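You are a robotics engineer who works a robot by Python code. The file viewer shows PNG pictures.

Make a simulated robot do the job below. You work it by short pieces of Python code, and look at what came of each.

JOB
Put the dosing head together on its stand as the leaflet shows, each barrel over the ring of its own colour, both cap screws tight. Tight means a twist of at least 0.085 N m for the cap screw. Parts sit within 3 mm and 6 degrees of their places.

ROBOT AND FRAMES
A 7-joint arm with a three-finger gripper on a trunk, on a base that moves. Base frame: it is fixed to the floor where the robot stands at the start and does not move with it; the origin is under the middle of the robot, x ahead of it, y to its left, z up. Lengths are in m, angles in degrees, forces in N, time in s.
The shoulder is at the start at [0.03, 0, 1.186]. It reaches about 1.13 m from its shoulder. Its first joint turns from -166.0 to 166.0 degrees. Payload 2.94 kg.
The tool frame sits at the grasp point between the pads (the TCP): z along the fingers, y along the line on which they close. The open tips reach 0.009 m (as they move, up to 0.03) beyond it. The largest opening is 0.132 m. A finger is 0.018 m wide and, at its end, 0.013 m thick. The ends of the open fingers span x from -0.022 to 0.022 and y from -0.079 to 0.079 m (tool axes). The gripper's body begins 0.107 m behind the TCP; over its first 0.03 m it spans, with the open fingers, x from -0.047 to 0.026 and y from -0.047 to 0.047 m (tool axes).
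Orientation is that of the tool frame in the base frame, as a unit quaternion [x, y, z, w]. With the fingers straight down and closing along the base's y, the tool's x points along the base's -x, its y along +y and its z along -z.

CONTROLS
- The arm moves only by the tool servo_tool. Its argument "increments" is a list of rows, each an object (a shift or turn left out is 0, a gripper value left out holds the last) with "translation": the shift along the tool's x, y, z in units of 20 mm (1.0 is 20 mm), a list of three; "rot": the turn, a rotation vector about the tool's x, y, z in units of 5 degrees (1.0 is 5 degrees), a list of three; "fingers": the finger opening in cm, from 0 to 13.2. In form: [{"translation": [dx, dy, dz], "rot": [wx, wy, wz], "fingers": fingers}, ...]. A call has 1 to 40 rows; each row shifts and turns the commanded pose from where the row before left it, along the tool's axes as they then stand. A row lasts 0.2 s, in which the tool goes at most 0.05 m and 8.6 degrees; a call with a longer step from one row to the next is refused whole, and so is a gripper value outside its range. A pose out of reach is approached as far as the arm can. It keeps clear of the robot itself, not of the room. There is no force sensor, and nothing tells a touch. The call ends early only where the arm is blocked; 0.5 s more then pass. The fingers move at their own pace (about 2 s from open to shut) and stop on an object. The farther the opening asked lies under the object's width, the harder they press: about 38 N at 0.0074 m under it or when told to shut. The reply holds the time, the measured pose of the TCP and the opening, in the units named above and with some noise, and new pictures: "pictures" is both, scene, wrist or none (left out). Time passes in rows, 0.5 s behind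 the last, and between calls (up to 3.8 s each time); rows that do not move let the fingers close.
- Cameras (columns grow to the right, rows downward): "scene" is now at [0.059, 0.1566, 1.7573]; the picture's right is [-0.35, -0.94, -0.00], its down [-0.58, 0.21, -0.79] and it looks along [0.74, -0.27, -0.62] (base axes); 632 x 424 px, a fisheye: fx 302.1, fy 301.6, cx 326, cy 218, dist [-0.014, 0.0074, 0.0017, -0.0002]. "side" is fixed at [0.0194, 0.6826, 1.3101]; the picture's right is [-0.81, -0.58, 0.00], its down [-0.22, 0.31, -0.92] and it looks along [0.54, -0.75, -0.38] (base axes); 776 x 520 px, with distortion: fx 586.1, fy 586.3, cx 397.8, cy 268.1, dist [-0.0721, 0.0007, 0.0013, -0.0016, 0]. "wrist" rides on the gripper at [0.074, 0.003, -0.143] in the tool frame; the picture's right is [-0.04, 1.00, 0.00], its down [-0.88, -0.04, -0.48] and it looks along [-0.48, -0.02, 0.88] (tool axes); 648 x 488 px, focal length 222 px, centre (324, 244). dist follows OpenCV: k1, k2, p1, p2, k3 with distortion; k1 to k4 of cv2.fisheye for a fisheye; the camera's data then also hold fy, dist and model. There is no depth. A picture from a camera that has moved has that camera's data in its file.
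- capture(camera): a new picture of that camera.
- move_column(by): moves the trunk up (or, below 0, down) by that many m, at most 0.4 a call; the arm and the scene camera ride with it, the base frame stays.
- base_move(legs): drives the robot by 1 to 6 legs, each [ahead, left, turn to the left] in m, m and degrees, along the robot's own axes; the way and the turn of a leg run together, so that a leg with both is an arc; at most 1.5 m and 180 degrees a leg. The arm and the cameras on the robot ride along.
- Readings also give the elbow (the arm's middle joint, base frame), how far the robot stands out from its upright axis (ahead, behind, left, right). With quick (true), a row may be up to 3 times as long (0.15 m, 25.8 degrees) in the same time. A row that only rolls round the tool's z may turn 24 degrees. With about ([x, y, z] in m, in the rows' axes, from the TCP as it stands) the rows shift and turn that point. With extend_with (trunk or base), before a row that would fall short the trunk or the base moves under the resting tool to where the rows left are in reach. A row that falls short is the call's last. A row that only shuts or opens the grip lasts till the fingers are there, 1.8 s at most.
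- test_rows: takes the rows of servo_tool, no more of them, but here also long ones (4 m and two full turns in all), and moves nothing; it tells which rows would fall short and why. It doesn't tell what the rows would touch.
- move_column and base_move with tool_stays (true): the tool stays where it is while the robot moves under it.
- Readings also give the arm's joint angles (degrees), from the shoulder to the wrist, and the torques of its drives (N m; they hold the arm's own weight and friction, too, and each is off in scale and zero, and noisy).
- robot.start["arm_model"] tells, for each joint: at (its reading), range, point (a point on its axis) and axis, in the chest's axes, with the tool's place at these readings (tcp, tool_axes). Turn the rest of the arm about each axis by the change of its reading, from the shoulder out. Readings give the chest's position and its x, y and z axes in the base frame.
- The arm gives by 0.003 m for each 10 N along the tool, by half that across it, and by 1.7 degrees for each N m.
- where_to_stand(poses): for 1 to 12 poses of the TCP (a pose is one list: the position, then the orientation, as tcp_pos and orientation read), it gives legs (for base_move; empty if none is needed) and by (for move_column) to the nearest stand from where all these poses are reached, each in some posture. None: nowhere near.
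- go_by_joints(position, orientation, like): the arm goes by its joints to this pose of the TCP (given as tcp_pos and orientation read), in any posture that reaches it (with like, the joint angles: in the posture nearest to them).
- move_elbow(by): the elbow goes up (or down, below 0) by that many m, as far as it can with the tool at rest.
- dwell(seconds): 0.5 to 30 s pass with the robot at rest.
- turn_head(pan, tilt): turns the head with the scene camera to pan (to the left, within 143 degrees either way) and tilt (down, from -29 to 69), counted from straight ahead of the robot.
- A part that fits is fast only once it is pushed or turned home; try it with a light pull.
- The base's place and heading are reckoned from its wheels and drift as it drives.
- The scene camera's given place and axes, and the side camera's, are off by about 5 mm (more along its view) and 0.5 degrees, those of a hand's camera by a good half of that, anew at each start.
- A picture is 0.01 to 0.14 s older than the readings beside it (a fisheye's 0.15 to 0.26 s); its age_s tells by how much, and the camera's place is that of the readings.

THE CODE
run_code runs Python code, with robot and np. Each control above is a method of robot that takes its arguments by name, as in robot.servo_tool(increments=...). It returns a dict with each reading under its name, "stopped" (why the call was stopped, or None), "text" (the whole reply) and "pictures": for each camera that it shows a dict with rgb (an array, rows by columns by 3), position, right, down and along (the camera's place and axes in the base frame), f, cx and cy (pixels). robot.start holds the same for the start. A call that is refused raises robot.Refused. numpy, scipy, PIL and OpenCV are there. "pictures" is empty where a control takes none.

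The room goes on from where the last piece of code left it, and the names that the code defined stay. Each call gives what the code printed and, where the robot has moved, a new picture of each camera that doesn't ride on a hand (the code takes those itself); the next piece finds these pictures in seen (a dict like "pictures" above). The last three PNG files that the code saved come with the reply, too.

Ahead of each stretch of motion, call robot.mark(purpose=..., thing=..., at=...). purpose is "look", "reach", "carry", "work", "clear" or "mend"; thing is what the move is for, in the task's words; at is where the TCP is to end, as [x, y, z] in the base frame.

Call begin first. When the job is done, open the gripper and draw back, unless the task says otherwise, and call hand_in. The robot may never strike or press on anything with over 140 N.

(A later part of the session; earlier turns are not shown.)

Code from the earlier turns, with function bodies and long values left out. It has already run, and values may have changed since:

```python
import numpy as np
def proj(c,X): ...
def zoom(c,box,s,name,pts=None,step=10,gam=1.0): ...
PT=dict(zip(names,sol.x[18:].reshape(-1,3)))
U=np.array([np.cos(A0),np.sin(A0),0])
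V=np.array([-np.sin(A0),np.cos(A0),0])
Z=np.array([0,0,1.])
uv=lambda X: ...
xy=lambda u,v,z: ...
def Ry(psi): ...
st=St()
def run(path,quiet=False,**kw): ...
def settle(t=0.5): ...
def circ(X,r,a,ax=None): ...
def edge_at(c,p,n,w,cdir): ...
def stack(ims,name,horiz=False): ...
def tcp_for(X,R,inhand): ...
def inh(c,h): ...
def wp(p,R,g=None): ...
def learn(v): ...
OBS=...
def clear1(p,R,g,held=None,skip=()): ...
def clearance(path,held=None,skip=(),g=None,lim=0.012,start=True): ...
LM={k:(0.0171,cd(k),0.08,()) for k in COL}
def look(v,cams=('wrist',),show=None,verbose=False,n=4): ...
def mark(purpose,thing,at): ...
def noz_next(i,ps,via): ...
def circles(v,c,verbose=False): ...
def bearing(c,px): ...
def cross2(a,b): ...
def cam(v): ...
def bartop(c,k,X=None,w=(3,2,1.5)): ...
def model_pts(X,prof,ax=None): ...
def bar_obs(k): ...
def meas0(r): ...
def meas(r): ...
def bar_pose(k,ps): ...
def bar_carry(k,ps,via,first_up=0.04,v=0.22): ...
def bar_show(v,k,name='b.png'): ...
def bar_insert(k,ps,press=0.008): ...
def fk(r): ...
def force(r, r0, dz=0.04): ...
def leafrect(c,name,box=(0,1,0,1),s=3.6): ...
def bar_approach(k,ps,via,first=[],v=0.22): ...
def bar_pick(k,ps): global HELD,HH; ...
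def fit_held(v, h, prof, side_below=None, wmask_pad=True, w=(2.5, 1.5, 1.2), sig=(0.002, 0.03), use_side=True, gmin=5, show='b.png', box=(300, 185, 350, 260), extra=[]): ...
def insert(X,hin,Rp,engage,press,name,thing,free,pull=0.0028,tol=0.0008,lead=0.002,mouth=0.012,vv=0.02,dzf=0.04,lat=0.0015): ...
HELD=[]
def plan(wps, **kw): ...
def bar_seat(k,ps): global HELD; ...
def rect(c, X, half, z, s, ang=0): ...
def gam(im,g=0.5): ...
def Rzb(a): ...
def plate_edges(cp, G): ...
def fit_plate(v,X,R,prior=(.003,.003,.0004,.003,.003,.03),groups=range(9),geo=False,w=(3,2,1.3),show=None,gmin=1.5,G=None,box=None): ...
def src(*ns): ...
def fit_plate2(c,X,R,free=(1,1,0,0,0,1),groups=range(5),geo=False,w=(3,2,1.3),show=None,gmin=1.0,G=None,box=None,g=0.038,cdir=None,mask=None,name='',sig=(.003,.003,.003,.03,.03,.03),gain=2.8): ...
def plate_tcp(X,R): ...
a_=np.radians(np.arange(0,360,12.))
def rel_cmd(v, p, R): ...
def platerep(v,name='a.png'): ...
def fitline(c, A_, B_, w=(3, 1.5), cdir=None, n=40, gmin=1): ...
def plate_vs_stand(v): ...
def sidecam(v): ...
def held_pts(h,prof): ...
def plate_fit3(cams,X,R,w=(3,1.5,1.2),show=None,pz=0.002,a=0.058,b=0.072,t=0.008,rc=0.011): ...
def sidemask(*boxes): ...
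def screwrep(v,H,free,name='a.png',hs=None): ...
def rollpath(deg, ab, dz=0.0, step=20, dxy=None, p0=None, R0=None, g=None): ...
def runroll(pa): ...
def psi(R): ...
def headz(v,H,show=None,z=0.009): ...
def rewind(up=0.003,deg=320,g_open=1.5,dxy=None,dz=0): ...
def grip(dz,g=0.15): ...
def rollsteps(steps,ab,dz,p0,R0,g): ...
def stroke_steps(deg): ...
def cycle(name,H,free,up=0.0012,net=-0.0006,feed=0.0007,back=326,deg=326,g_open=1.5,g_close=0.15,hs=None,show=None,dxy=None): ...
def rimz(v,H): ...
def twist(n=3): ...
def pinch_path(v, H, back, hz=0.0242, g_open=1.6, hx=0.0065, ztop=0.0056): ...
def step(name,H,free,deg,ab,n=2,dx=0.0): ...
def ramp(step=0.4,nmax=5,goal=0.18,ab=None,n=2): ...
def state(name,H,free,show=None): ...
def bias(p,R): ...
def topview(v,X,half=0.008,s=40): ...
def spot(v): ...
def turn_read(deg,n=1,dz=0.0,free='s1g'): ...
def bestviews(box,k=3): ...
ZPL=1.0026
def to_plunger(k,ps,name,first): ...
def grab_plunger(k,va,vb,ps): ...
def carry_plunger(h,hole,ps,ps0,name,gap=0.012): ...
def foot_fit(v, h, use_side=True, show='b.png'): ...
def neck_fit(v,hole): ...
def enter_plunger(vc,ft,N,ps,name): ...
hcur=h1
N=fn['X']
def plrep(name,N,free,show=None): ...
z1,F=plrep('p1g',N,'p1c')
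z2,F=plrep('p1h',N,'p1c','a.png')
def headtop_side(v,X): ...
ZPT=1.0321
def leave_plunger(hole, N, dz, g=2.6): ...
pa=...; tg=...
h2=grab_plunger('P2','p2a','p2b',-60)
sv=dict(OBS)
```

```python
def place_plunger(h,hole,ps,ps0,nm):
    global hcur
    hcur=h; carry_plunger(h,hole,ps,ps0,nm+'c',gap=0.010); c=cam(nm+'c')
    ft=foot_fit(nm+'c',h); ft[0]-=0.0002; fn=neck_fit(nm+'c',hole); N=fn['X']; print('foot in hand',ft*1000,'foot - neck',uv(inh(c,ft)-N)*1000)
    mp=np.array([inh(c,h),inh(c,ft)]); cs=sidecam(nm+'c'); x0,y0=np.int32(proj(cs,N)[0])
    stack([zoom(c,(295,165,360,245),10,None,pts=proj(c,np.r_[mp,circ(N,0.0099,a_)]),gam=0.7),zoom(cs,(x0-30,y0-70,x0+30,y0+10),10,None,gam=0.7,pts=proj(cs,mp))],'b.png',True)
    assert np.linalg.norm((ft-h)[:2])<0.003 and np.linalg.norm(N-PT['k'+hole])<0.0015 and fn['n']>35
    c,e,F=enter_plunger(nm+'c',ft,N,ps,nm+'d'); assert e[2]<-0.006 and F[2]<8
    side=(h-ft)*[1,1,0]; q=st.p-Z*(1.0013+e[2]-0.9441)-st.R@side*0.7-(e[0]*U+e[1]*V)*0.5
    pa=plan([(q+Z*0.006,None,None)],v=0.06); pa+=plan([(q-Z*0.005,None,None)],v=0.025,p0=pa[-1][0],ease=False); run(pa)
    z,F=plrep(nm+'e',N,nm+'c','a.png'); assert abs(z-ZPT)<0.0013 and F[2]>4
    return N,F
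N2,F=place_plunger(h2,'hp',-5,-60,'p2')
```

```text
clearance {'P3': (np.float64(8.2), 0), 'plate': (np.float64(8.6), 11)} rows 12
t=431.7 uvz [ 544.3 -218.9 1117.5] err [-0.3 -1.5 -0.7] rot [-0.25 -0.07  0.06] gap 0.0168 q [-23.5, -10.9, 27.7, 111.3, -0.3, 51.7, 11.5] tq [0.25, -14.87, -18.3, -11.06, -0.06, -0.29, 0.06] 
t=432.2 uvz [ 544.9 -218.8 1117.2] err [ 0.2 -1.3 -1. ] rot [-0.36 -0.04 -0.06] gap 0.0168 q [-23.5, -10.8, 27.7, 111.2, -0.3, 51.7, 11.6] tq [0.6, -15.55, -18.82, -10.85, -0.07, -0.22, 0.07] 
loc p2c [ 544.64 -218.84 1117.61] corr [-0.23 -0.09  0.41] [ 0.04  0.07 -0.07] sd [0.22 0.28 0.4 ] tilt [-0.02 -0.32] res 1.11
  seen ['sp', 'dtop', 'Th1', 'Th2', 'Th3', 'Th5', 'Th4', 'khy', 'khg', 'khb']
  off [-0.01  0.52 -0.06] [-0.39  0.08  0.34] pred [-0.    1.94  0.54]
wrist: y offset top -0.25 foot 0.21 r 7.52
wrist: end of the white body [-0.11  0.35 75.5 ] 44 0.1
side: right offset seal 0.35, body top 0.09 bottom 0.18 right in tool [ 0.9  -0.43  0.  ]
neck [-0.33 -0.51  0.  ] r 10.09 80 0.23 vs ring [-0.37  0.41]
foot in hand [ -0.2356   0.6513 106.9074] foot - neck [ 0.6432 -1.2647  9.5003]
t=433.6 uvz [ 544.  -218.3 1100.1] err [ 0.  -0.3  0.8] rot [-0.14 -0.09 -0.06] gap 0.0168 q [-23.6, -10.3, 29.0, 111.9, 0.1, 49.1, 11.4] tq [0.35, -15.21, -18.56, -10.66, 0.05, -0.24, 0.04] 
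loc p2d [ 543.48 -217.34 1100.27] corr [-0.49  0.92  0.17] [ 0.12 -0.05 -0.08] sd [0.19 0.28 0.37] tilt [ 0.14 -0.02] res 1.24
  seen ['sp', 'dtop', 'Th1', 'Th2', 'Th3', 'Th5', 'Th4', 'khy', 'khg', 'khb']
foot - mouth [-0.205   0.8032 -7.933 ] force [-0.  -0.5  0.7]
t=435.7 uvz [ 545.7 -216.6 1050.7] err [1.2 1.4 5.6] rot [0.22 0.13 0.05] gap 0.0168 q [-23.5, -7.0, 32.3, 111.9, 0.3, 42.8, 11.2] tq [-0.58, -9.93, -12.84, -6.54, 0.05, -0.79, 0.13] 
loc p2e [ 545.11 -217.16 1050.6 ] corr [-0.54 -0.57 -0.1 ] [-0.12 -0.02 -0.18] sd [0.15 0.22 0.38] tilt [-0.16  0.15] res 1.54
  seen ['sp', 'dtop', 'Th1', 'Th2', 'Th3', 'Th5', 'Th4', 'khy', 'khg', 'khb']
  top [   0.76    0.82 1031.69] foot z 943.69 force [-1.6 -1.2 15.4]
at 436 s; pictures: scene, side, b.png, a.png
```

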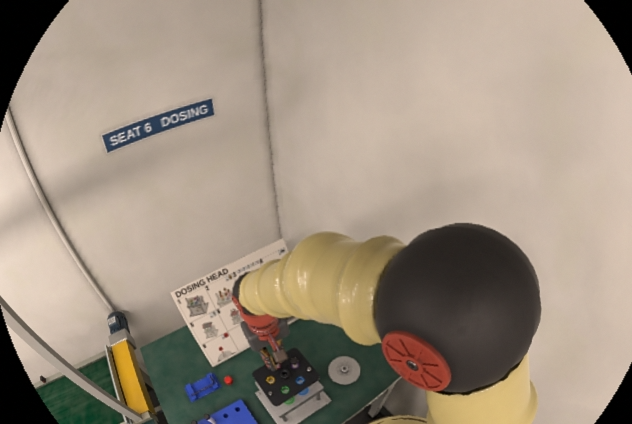

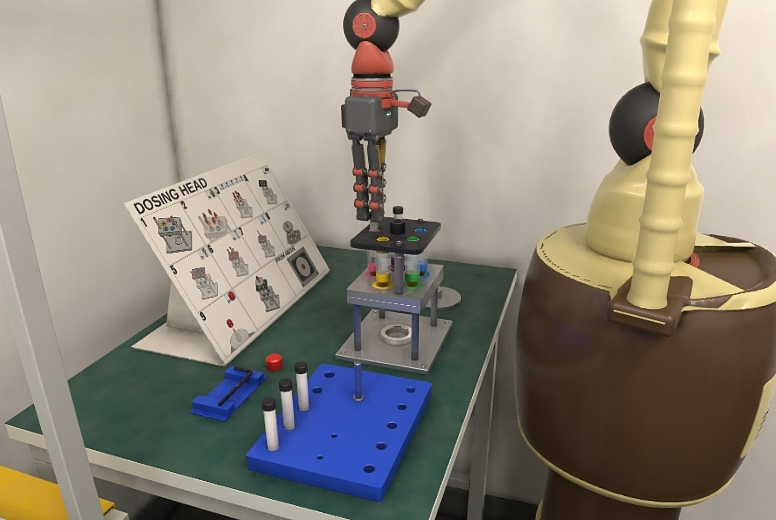

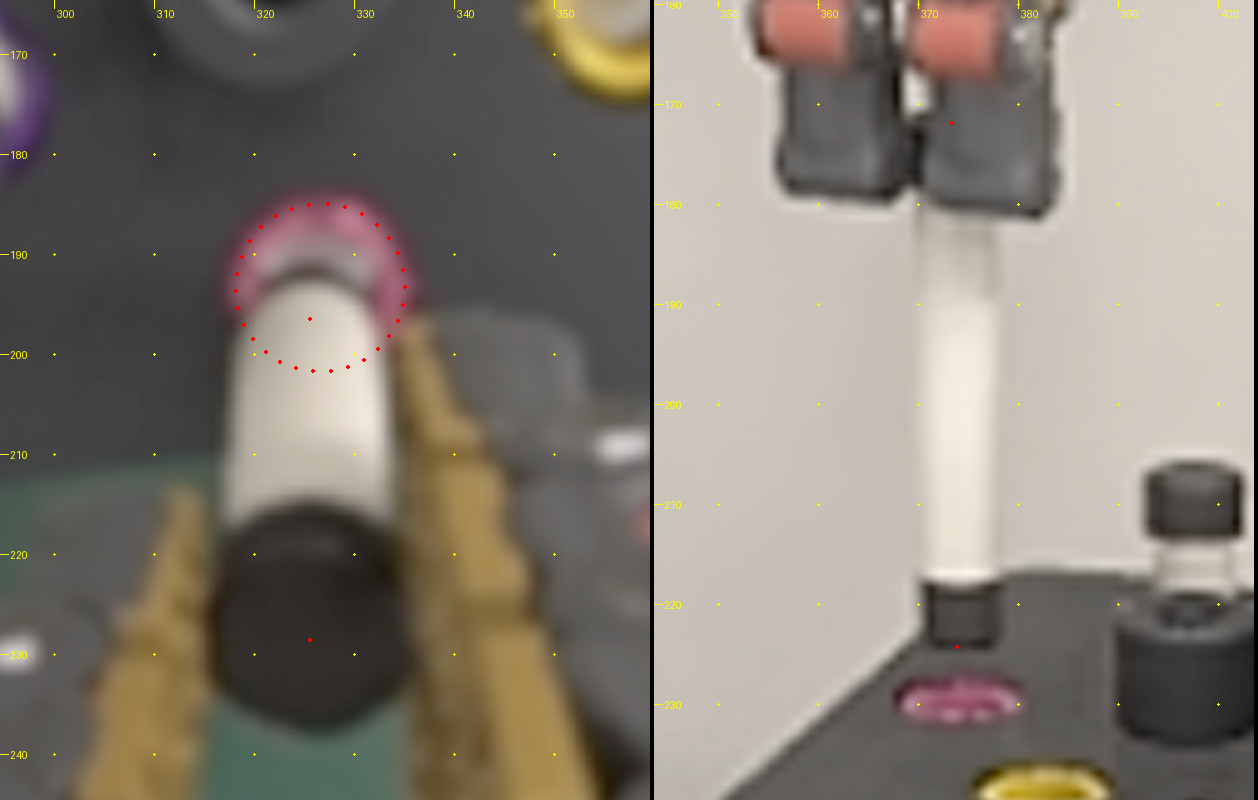

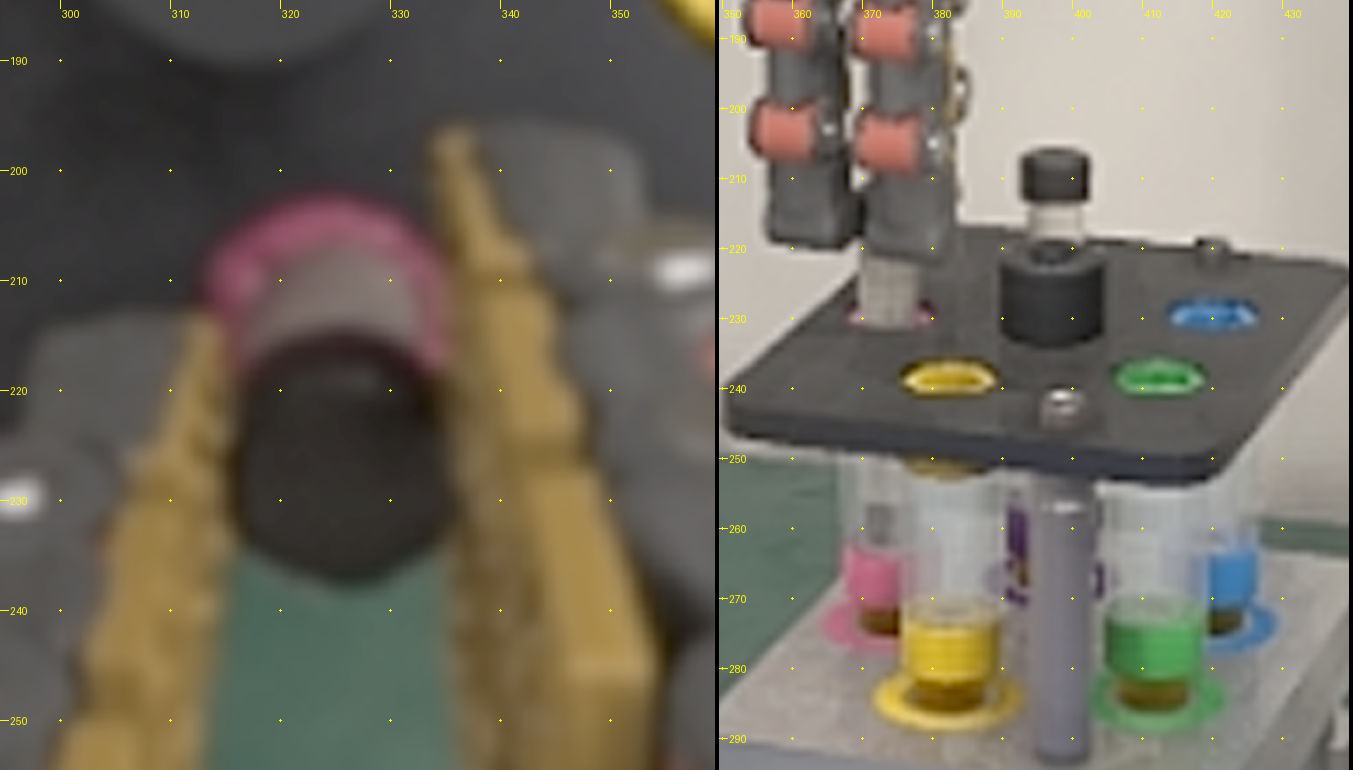

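```python
def next_plunger(k,nm,ps_from,ps_pick):
    p0=st.p+bias(st.p,st.R)[:3]; u0,v0,_=uv(p0); uk,vk,_=uv(PT[k]); mid=lambda t:Ry(ps_from+(ps_pick-ps_from)*t)
    pa,tg=to_plunger(k,ps_pick,nm+'a',[(st.p+Z*0.032,None,None),wp(xy(u0*0.7+uk*0.3,-0.12,1.085),mid(0.3)),wp(xy(uk,vk-0.035,1.02),mid(0.8))])
    s=clearance(pa,lim=0.015); assert min([v[0] for v in s.values()]+[99])>2.5
    mark('reach','plunger',tg); run(pa); settle(); c=look(nm+'a',('wrist','side'),n=8); learn(nm+'a')
    return grab_plunger(k,nm+'a',nm+'b',ps_pick)
leave_plunger('hp',N2,0.0045,2.8)
h3=next_plunger('P3','p3',-5,20)
N3,F=place_plunger(h3,'hb',35,20,'p3')
```

```text
clearance {'plhp': (np.float64(4.6), 0), 'P3': (np.float64(9.1), 10), 'P4': (np.float64(10.0), 10), 'plhv': (np.float64(10.1), 0), 'platehub': (np.float64(11.9), 0)} rows 11
  clearance {'plhp': (np.float64(4.6), 0), 'P3': (np.float64(9.1), 10), 'P4': (np.float64(10.0), 10), 'plhv': (np.float64(10.1), 0), 'platehub': (np.float64(11.9), 0)} rows 11
t=439.8 uvz [556.7  35.6 927.5] err [-1.3 -1.1 -0. ] rot [ 0.   -0.   -0.12] gap 0.0277 q [-52.3, 14.1, 35.9, 96.0, 0.0, 33.7, 15.3] tq [0.11, -25.36, -21.05, -8.73, -0.09, -0.18, 0.09] 
t=440.3 uvz [556.8  35.7 927.5] err [-1.1 -1.  -0. ] rot [ 0.   -0.   -0.12] gap 0.0277 q [-52.3, 14.0, 36.0, 96.0, 0.0, 33.7, 15.2] tq [0.13, -25.19, -21.06, -8.6, -0.13, -0.22, 0.09] 
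loc p3a [558.03  36.77 927.2 ] corr [ 1.19  1.1  -0.3 ] [ 0.03 -0.04 -0.01] sd [0.36 0.4  0.71] tilt [0.04 0.03] res 0.25
  seen ['Th1']
  off [-1.16  1.53 -0.79] [-0.12  0.07  0.27] pred [-1.21  1.44 -0.43]
P3 [558.74  37.24 890.05] r=8.35 rms=0.18 n=93 px=[325.33 220.63]
  clearance {'P4': (np.float64(4.0), 4), 'P3': (np.float64(4.7), 3)} rows 5
t=442.8 uvz [558.9  36.9 908.4] err [ 0.   0.1 -0.2] rot [-0.    0.11 -0.12] gap 0.0173 q [-52.3, 15.7, 36.8, 95.3, 0.1, 32.0, 15.2] tq [-0.1, -25.6, -21.06, -8.45, -0.15, -0.14, 0.07] 
loc p3b [558.61  37.21 908.45] corr [-0.3   0.3   0.05] [ 0.01  0.01 -0.02] sd [0.27 0.28 0.59] tilt [-0.13  0.01] res 0.12
  seen ['Th2']
held [558.92  37.67 890.05] r=8.60 rms=0.23 n=62 px=[325.54 229.46]
in hand [-0.4836  0.3167 18.3947] was [-0.1676 -0.0314 18.3951] force [ 0.3  0.1 -0.6]
  clearance {'plate': (np.float64(8.6), 12), 'P4': (np.float64(12.2), 0)} rows 13
t=445.9 uvz [ 469.5 -242.2 1117.1] err [-2.4 -0.3 -0.6] rot [-0.    0.    0.16] gap 0.0173 q [-20.8, -21.1, 28.6, 121.3, 0.1, 51.1, -31.5] tq [0.37, -9.95, -16.77, -10.91, -0.07, -0.28, 0.08] 
t=446.4 uvz [ 471.1 -243.  1116.9] err [-0.8 -1.1 -0.8] rot [0.21 0.15 0.16] gap 0.0173 q [-20.8, -20.9, 28.6, 121.2, 0.2, 51.1, -31.5] tq [0.26, -10.27, -16.74, -11.14, -0.13, -0.21, 0.09] 
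loc p3c [ 470.82 -242.92 1117.05] corr [-0.27  0.12  0.15] [ 0.03  0.03 -0.19] sd [0.42 0.44 0.34] tilt [-0.18  0.24] res 0.25
  seen ['sp', 'dtop', 'Th1', 'Th2']
  off [-1.35  0.06 -0.23] [-0.02  0.32  0.3 ] pred [-0.28  1.09  0.41]
wrist: y offset top -0.06 foot -0.67 r 7.59
wrist: end of the white body [-0.47 -0.48 75.5 ] 44 0.08
side: right offset seal -0.79, body top 0.24 bottom -0.21 right in tool [0.94 0.33 0.  ]
neck [-0.3  -0.58  0.  ] r 9.64 78 0.2 vs ring [-0.53 -0.29]
foot in hand [ -1.2319  -0.2573 106.3947] foot - neck [-0.1554 -0.0446  9.4524]
t=448.6 uvz [ 471.3 -240.  1099.5] err [0.5 2.3 0.7] rot [-0.11 -0.02  0.01] gap 0.017 q [-21.3, -20.1, 30.1, 121.6, -0.2, 48.3, -30.7] tq [-0.51, -10.85, -16.42, -10.63, 0.33, -0.13, 0.05] 
loc p3d [ 470.96 -240.37 1099.1 ] corr [-0.36 -0.4  -0.4 ] [-0.06  0.04 -0.11] sd [0.41 0.54 0.32] tilt [-0.02 -0.18] res 0.32
  seen ['sp', 'dtop', 'Th1', 'Th2', 'Th3']
foot - mouth [ 0.2913  1.7342 -8.5966] force [ 0.5 -2.   0.2]
t=450.7 uvz [ 472.5 -241.7 1050.2] err [0.9 1.1 4.9] rot [ 0.02 -0.02  0.01] gap 0.017 q [-20.9, -17.0, 34.1, 122.0, 0.2, 40.8, -31.5] tq [0.19, -6.83, -11.92, -6.22, -0.16, -0.37, 0.11] 
loc p3e [ 472.56 -241.18 1050.25] corr [0.01 0.54 0.05] [ 0.01 -0.01 -0.1 ] sd [0.33 0.42 0.27] tilt [0.01 0.01] res 0.35
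  seen ['sp', 'dtop', 'Th1', 'Th2', 'Th3', 'Th5', 'Th4']
  top [   0.99    1.3  1031.85] foot z 943.85 force [-0.2  0.1 13.3]
at 451 s; pictures: scene, side, b.png, a.png
```

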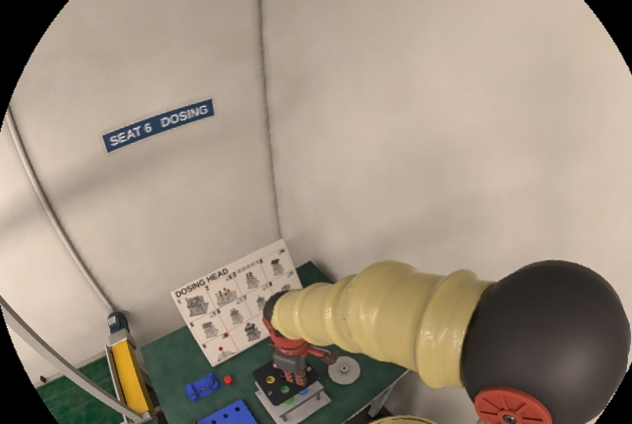

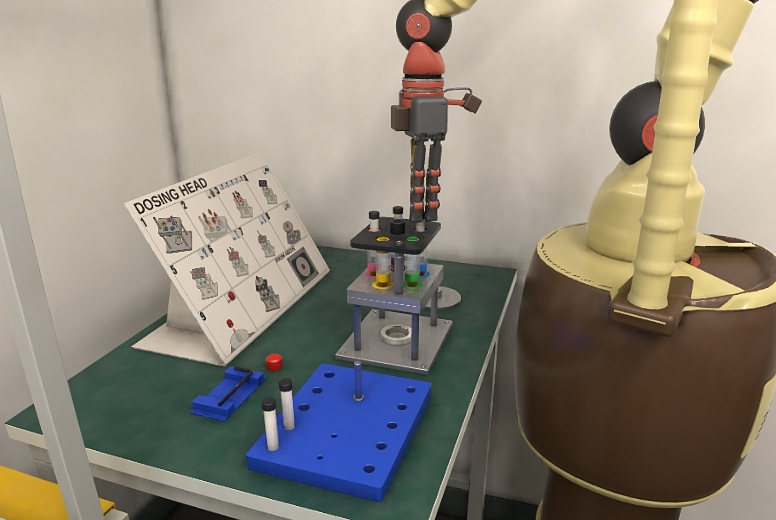

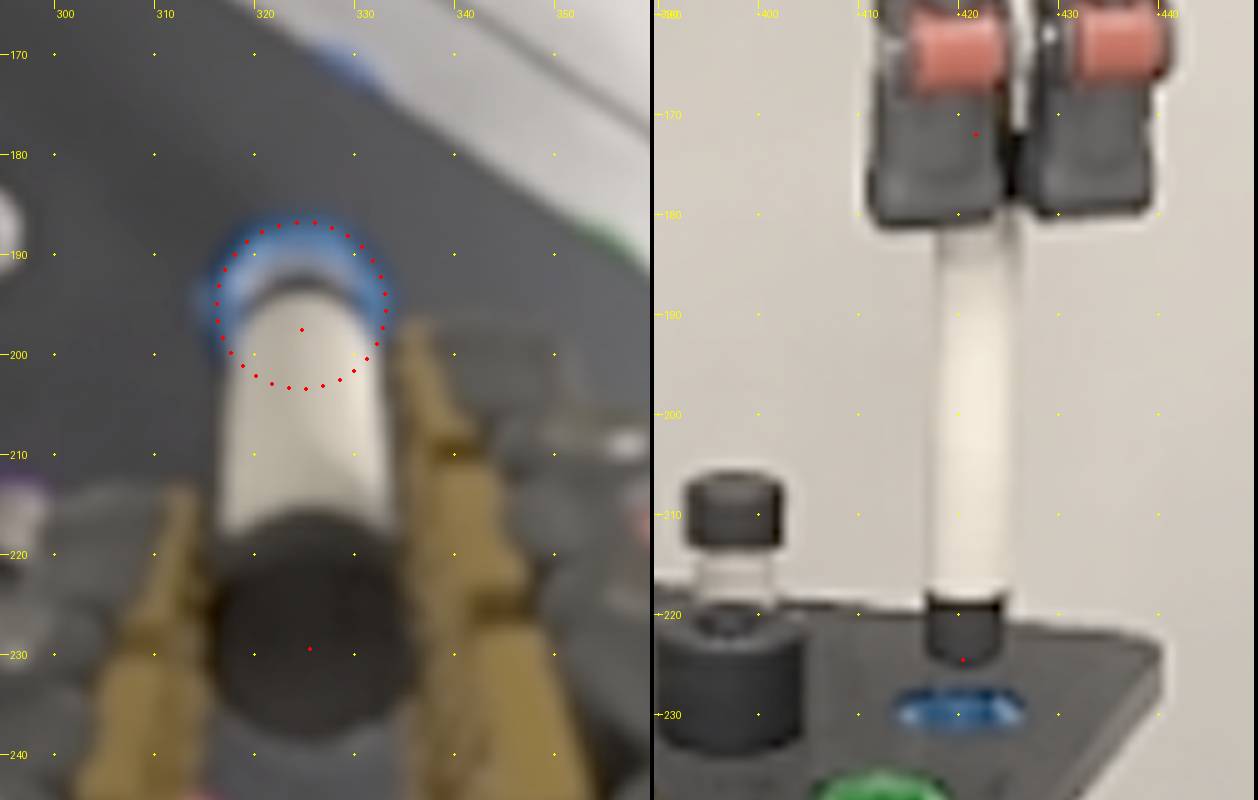

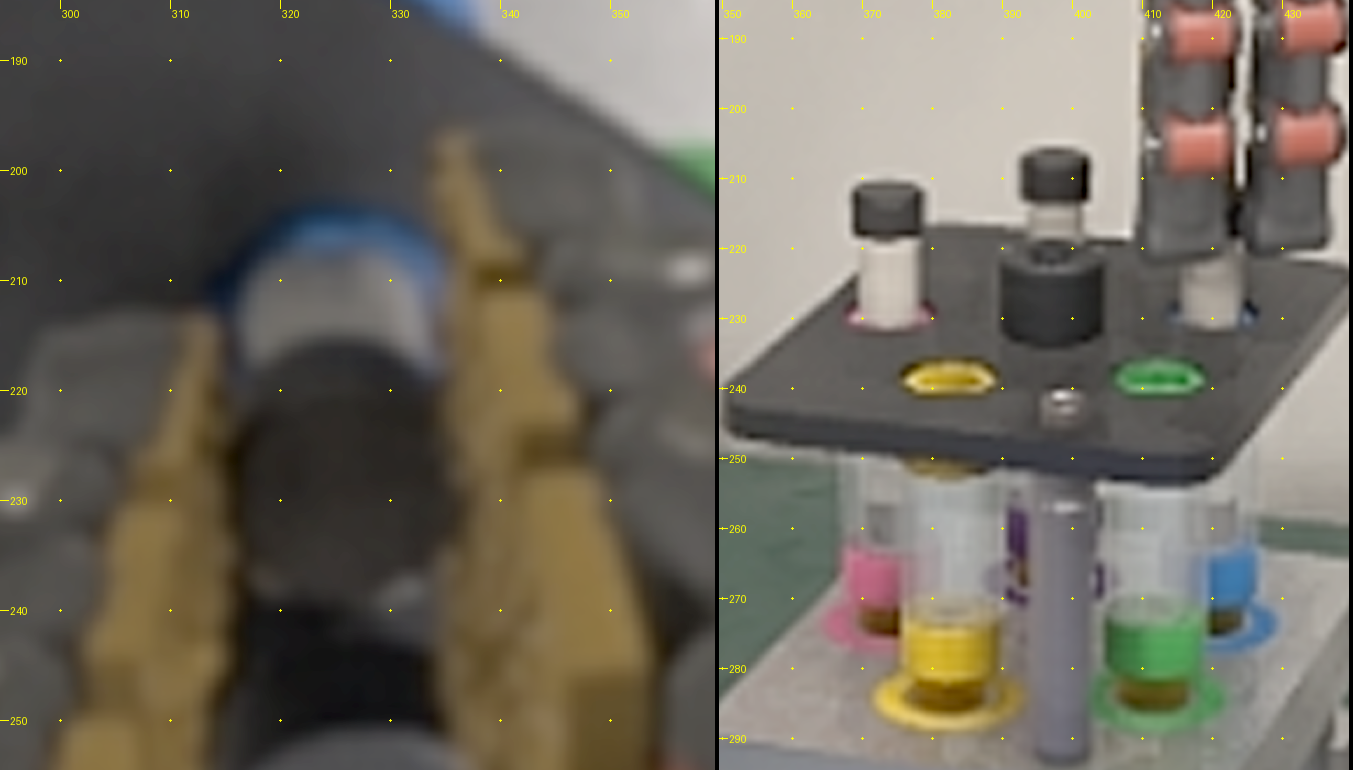

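```python
import inspect
leave_plunger('hb',N3,0.0045,2.8)
h4=next_plunger('P4','p4',35,20)
```

```text
clearance {'plhb': (np.float64(4.2), 0), 'P4': (np.float64(9.1), 12), 'platehub': (np.float64(10.2), 0), 'P5': (np.float64(10.4), 12), 'plhv': (np.float64(12.8), 0)} rows 13
  clearance {'plhb': (np.float64(4.2), 0), 'P4': (np.float64(9.1), 12), 'platehub': (np.float64(10.2), 0), 'P5': (np.float64(10.4), 12), 'plhv': (np.float64(12.8), 0)} rows 13
t=455.5 uvz [558.   80.9 926. ] err [-0.1  0.6 -1.5] rot [ 0.   -0.12  0.35] gap 0.0275 q [-56.1, 16.9, 35.2, 91.8, 0.0, 35.8, 18.7] tq [-0.02, -26.04, -21.86, -9.06, -0.1, -0.17, 0.08] 
t=456.0 uvz [557.8  81.1 926. ] err [-0.2  0.7 -1.5] rot [ 0.   -0.12  0.35] gap 0.0275 q [-56.1, 16.9, 35.2, 91.8, 0.0, 35.7, 18.7] tq [-0.03, -26.39, -21.82, -9.16, -0.15, -0.18, 0.08] 
loc p4a [557.56  81.34 926.01] corr [-0.25  0.27  0.01] [ 0.03 -0.   -0.04] sd [0.23 0.29 0.52] tilt [0.12 0.03] res 0.49
  seen ['sp', 'Th2']
  off [-1.93  2.55 -2.3 ] [-0.04 -0.06  0.6 ] pred [-1.43  1.56 -0.76]
P4 [558.33  80.87 890.05] r=8.34 rms=0.18 n=89 px=[324.27 220.86]
  clearance {'P4': (np.float64(4.6), 3), 'P5': (np.float64(4.7), 3)} rows 4
t=458.0 uvz [557.2  80.  908.9] err [-1.4 -0.2 -0. ] rot [-0.    0.11 -0.12] gap 0.017 q [-56.0, 18.4, 35.9, 91.2, 0.0, 34.4, 19.0] tq [-0.1, -27.11, -21.7, -8.6, -0.11, -0.16, 0.12] 
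loc p4b [558.03  80.32 908.65] corr [ 0.86  0.3  -0.25] [ 0.01 -0.03 -0.01] sd [0.19 0.23 0.49] tilt [-0.08  0.01] res 0.18
  seen ['sp', 'Th3']
held [558.36  80.64 890.05] r=8.60 rms=0.24 n=40 px=[325.36 229.32]
in hand [-0.4501  0.1765 18.593 ] was [-0.4971  0.4024 18.5931] force [ 0.3  0.  -0.3]
at 458 s; pictures: scene, side, a.png
```

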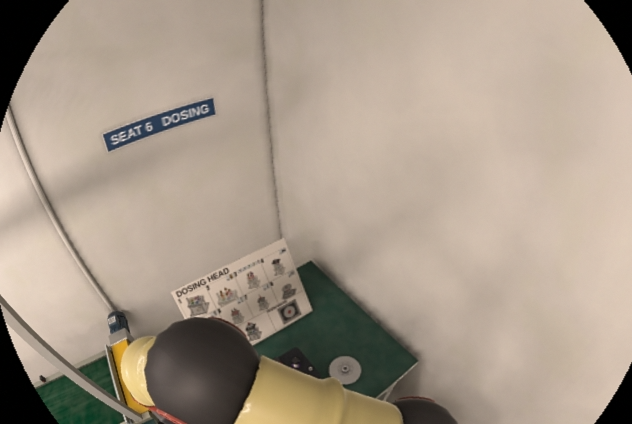

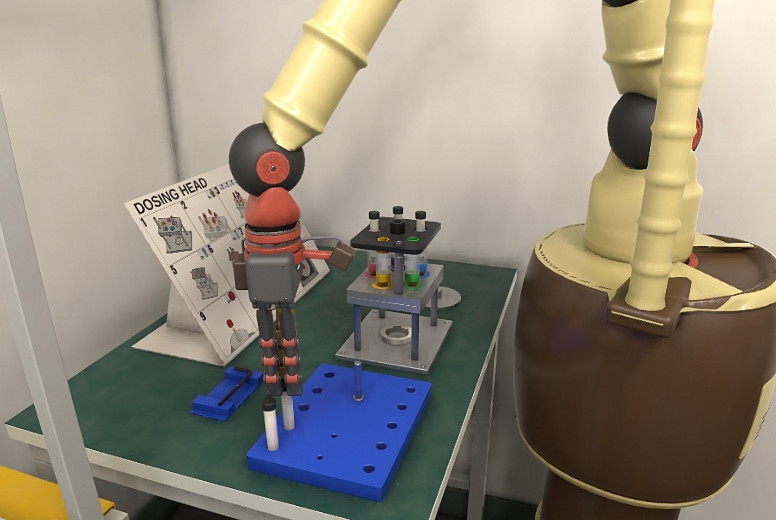

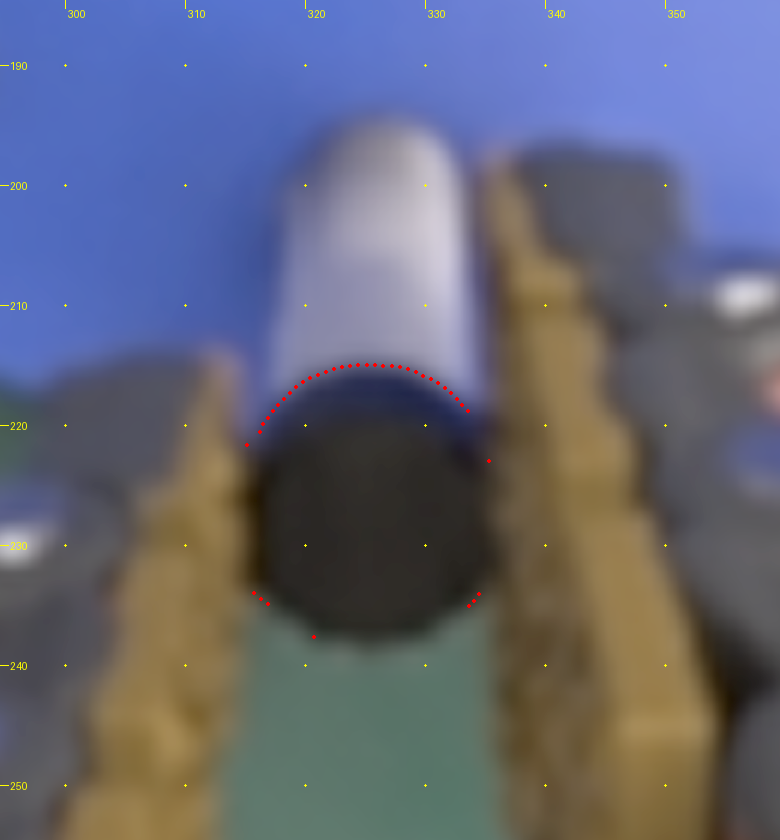

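```python
N4,F=place_plunger(h4,'hy',30,20,'p4')
```

```text
clearance {'plate': (np.float64(8.6), 11), 'P5': (np.float64(12.8), 0)} rows 12
t=461.0 uvz [ 518.5 -178.8 1118.3] err [2.4 0.4 0.4] rot [ 0.13 -0.1   0.08] gap 0.017 q [-29.5, -13.9, 29.0, 113.1, 0.1, 51.5, -17.8] tq [0.21, -13.01, -17.8, -11.63, -0.09, -0.29, 0.11] 
t=461.5 uvz [ 519.2 -178.5 1118. ] err [3.  0.7 0.1] rot [ 0.13 -0.1   0.08] gap 0.017 q [-29.5, -13.8, 29.0, 113.1, 0.1, 51.6, -17.7] tq [0.08, -13.92, -18.19, -11.09, -0.1, -0.24, 0.08] 
loc p4c [ 518.83 -178.96 1117.68] corr [-0.34 -0.47 -0.32] [-0.03  0.02 -0.13] sd [0.28 0.31 0.31] tilt [0.08 0.1 ] res 0.74
  seen ['sp', 'dtop', 'Th1', 'Th2', 'Th3', 'Th5', 'Th4', 'khy', 'khg']
  off [ 1.67  1.04 -0.54] [-0.07  0.11  0.35] pred [-0.99  0.8  -0.32]
wrist: y offset top -0.04 foot 0.52 r 7.59
wrist: end of the white body [-0.13  0.7  75.5 ] 44 0.11
side: right offset seal -0.57, body top -0.19 bottom -0.43 right in tool [ 0.98  0.18 -0.  ]
neck [-0.96 -1.09  0.  ] r 9.86 80 0.16 vs ring [-1.4   0.06]
foot in hand [ -0.7974   0.7848 106.593 ] foot - neck [3.7756 2.2136 9.8851]
t=464.0 uvz [ 513.6 -180.1 1098.6] err [-1.   0.9 -0.4] rot [-0.2  -0.25  0.08] gap 0.0168 q [-29.8, -14.1, 30.4, 114.6, -0.3, 48.7, -17.2] tq [-0.67, -13.75, -17.58, -10.37, 0.29, 0.27, 0.06] 
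loc p4d [ 512.73 -179.98 1099.2 ] corr [-0.89  0.12  0.6 ] [ 0.1  -0.02 -0.15] sd [0.32 0.27 0.36] tilt [ 0.27 -0.11] res 0.63
  seen ['sp', 'dtop', 'Th1', 'Th2', 'Th3', 'Th5', 'Th4', 'khg']
foot - mouth [-1.9693  0.8087 -8.6906] force [ 2.  -1.3 -0.2]
t=466.0 uvz [ 515.1 -179.6 1051.3] err [-0.2  1.1  5.8] rot [ 0.03 -0.16 -0.03] gap 0.0168 q [-29.6, -11.0, 33.9, 114.8, -0.1, 42.0, -17.5] tq [-0.78, -8.73, -12.71, -6.04, 0.08, -0.06, 0.08] 
loc p4e [ 514.19 -180.37 1051.07] corr [-0.94 -0.73 -0.23] [ 0.06 -0.1  -0.07] sd [0.38 0.27 0.32] tilt [0.21 0.07] res 0.76
  seen ['sp', 'dtop', 'Th1', 'Th2', 'Th3', 'Th5', 'Th4', 'khg']
  top [  -0.94   -0.05 1032.48] foot z 944.48 force [ 0.9 -0.9 13.2]
at 466 s; pictures: scene, side, b.png, a.png
```

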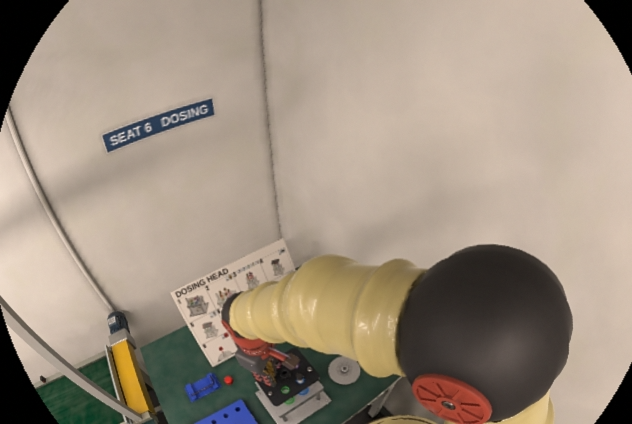

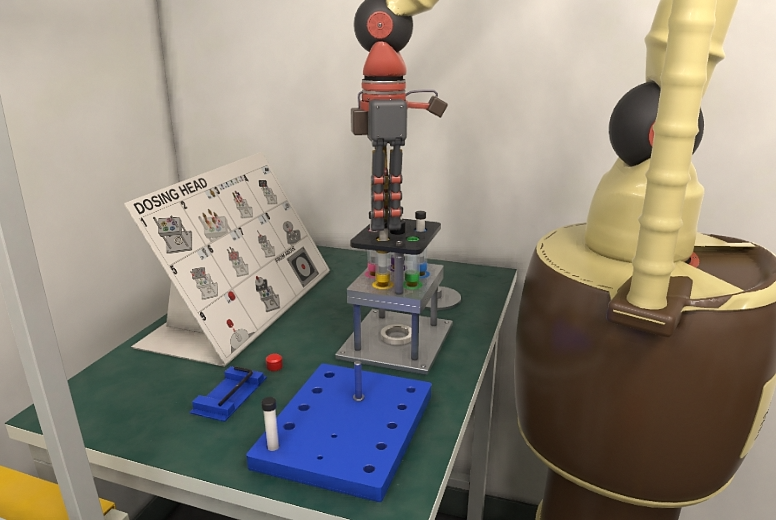

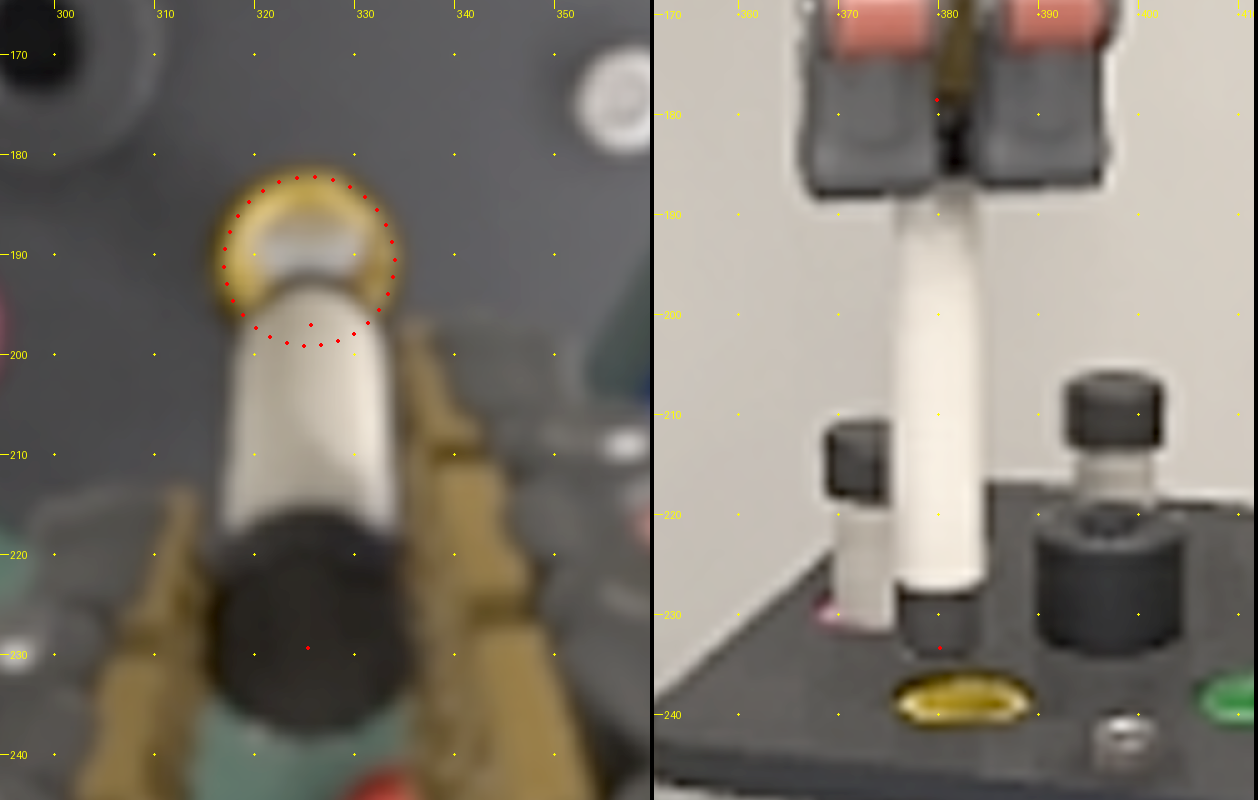

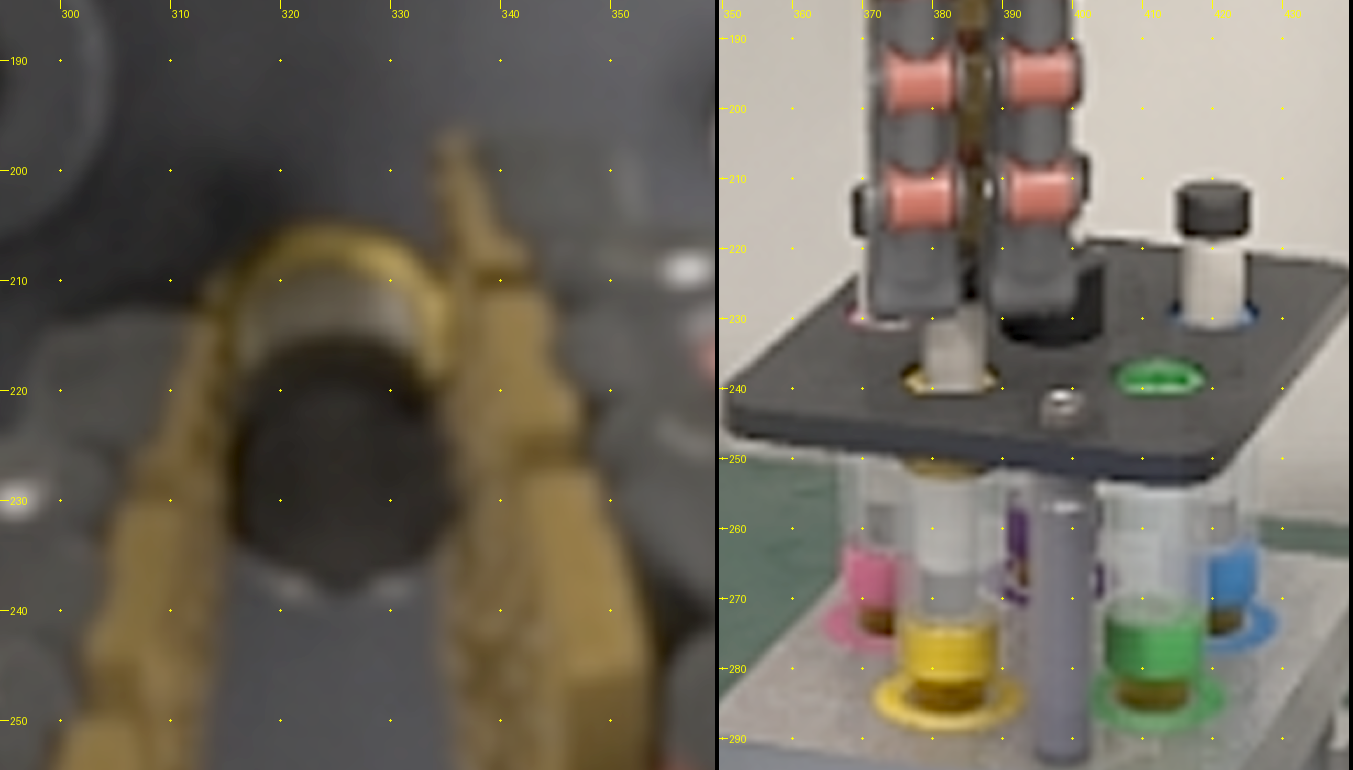

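```python
leave_plunger('hy',N4,0.0045,2.8)
h5=next_plunger('P5','p5',30,10)
```

```text
clearance {'plhy': (np.float64(4.2), 0), 'platehub': (np.float64(6.3), 0), 'P5': (np.float64(9.0), 11), 'plhp': (np.float64(9.5), 0)} rows 12
  clearance {'plhy': (np.float64(4.2), 0), 'platehub': (np.float64(6.3), 0), 'P5': (np.float64(9.0), 11), 'plhp': (np.float64(9.5), 0)} rows 12
t=470.7 uvz [557.7 124.9 928.7] err [-0.3  0.4  1.2] rot [-0.08  0.46  0.2 ] gap 0.0278 q [-59.4, 20.2, 33.8, 87.3, 0.4, 38.8, 31.7] tq [0.56, -27.29, -22.34, -9.49, -0.06, -0.08, 0.03] 
t=471.2 uvz [557.8 124.9 928.5] err [-0.2  0.4  1. ] rot [-0.08  0.46  0.2 ] gap 0.0278 q [-59.4, 20.2, 33.8, 87.3, 0.4, 38.8, 31.7] tq [-0.29, -28.14, -22.27, -9.35, -0.13, -0.22, 0.11] 
loc p5a [557.34 124.3  928.31] corr [-0.42 -0.6  -0.19] [ 0.   -0.07 -0.11] sd [0.3  0.3  0.42] tilt [-0.4  -0.08] res 0.7
  seen ['sp', 'Th1', 'Th2', 'Th3', 'Th4']
  off [-2.1   2.16 -0.93] [-0.08  0.34  0.55] pred [-1.51  2.35 -1.7 ]
P5 [558.46 125.   890.05] r=8.49 rms=0.15 n=95 px=[325.71 220.88]
  clearance {'P5': (np.float64(4.7), 3)} rows 5
t=474.5 uvz [557.2 125.4 910. ] err [-1.5  0.9  1.6] rot [-0.12 -0.11 -0.28] gap 0.0169 q [-59.5, 21.5, 34.7, 86.9, -0.2, 36.5, 32.9] tq [-0.34, -28.32, -22.14, -8.82, -0.19, -0.17, 0.12] 
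loc p5b [557.5  124.74 909.4 ] corr [ 0.32 -0.66 -0.6 ] [ 0.   -0.17 -0.06] sd [0.29 0.3  0.43] tilt [ 0.28 -0.12] res 0.55
  seen ['sp', 'Th2', 'Th3', 'Th4']
held [558.12 125.03 890.05] r=8.60 rms=0.16 n=68 px=[325.44 229.06]
in hand [-0.5726  0.2397 19.3456] was [-0.9027  0.1477 19.3474] force [0.1 0.3 0. ]
at 474 s; pictures: scene, side, a.png
```

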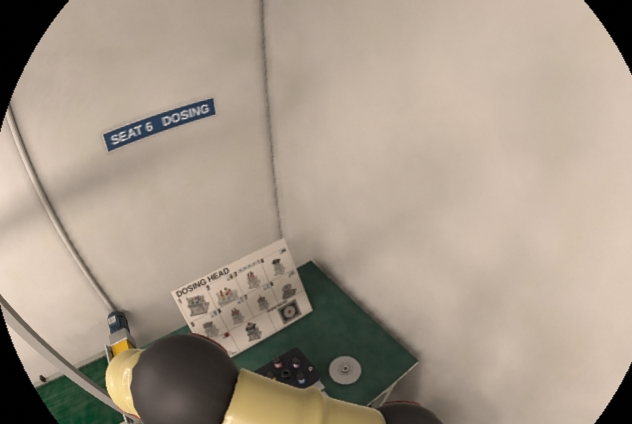

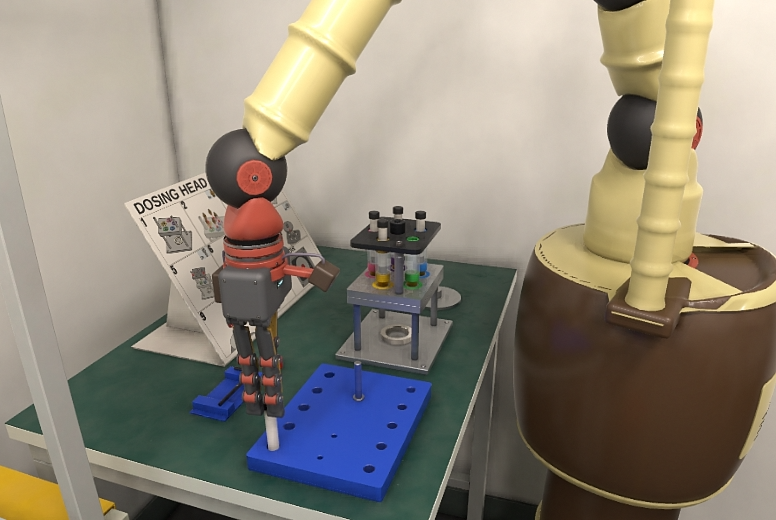

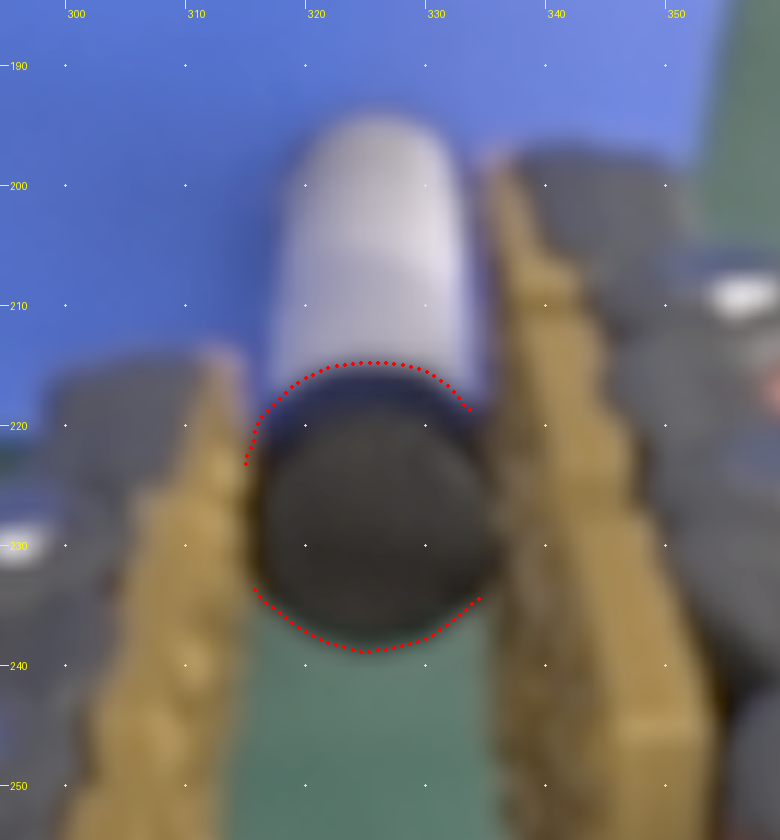

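```python
N5,F=place_plunger(h5,'hg',0,10,'p5')
```

```text
clearance {'plate': (np.float64(8.6), 13)} rows 14
t=477.7 uvz [ 469.2 -193.9 1118.9] err [-1.5  2.   0.3] rot [-0.23  0.04 -0.08] gap 0.0169 q [-28.8, -21.0, 29.5, 119.8, -0.2, 51.5, 11.9] tq [0.37, -10.28, -16.53, -11.38, -0.05, -0.26, 0.04] 
t=478.2 uvz [ 469.7 -193.8 1118.6] err [-1.1  2.2 -0. ] rot [-0.21  0.15 -0.08] gap 0.0169 q [-28.8, -20.9, 29.6, 119.7, -0.2, 51.5, 11.9] tq [-0.03, -10.66, -17.1, -11.01, -0.1, -0.22, 0.1] 
loc p5c [ 470.47 -193.97 1118.4 ] corr [ 0.77 -0.21 -0.2 ] [-0.04 -0.04 -0.11] sd [0.5  0.44 0.34] tilt [-0.11 -0.25] res 0.33
  seen ['sp', 'dtop', 'Th1', 'Th2', 'Th3', 'Th5', 'Th4']
  off [-0.4   2.67 -0.7 ] [-0.36  0.31  0.22] pred [-0.1   0.69 -0.45]
wrist: y offset top -0.28 foot 0.29 r 7.68
wrist: end of the white body [ 0.35  0.3  75.5 ] 44 0.1
side: right offset seal 1.22, body top -0.65 bottom 1.35 right in tool [ 0.96 -0.29  0.  ]
neck [1.03 1.03 0.  ] r 10.18 77 0.2 vs ring [ 0.17 -0.07]
foot in hand [ -0.3688   0.5359 107.3456] foot - neck [-1.7213  0.7728  9.8524]
t=479.8 uvz [ 470.8 -195.4 1101.5] err [-1.3  0.3  1.8] rot [ 0.21 -0.15  0.03] gap 0.0169 q [-28.4, -20.1, 31.0, 120.2, 0.2, 48.5, 11.3] tq [0.35, -11.08, -17.01, -10.57, -0.01, -0.28, 0.0] 
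loc p5d [ 471.55 -195.22 1100.71] corr [ 0.77  0.13 -0.79] [-0.05 -0.07 -0.22] sd [0.56 0.43 0.39] tilt [0.22 0.16] res 0.46
  seen ['sp', 'dtop', 'Th1', 'Th2', 'Th3', 'Th5', 'Th4']
foot - mouth [-0.0309  0.294  -7.9337] force [-0.  -0.2  0.5]
t=481.8 uvz [ 472.  -195.2 1049.2] err [0.  0.6 3.7] rot [ 0.27 -0.31 -0.  ] gap 0.0169 q [-28.4, -17.3, 35.1, 121.0, 0.4, 40.8, 11.1] tq [-0.63, -8.44, -13.88, -7.97, -0.22, -0.41, 0.14] 
loc p5e [ 471.98 -195.14 1049.46] corr [-0.    0.06  0.26] [-0.06  0.   -0.21] sd [0.33 0.4  0.3 ] tilt [0.28 0.24] res 0.54
  seen ['sp', 'dtop', 'Th1', 'Th2', 'Th3', 'Th5', 'Th4']
  top [   0.28   -0.15 1030.12] foot z 942.12 force [-0.5  0.2  8.8]
Traceback (most recent call last):
  File "code157", line 1, in <module>
    N5,F=place_plunger(h5,'hg',0,10,'p5')
         ~~~~~~~~~~~~~^^^^^^^^^^^^^^^^^^^
  File "code150", line 12, in place_plunger
    z,F=plrep(nm+'e',N,nm+'c','a.png'); assert abs(z-ZPT)<0.0013 and F[2]>4
                                               ^^^^^^^^^^^^^^^^^^^^^^^^^^^^
AssertionError
at 482 s; pictures: scene, side, b.png, a.png
```

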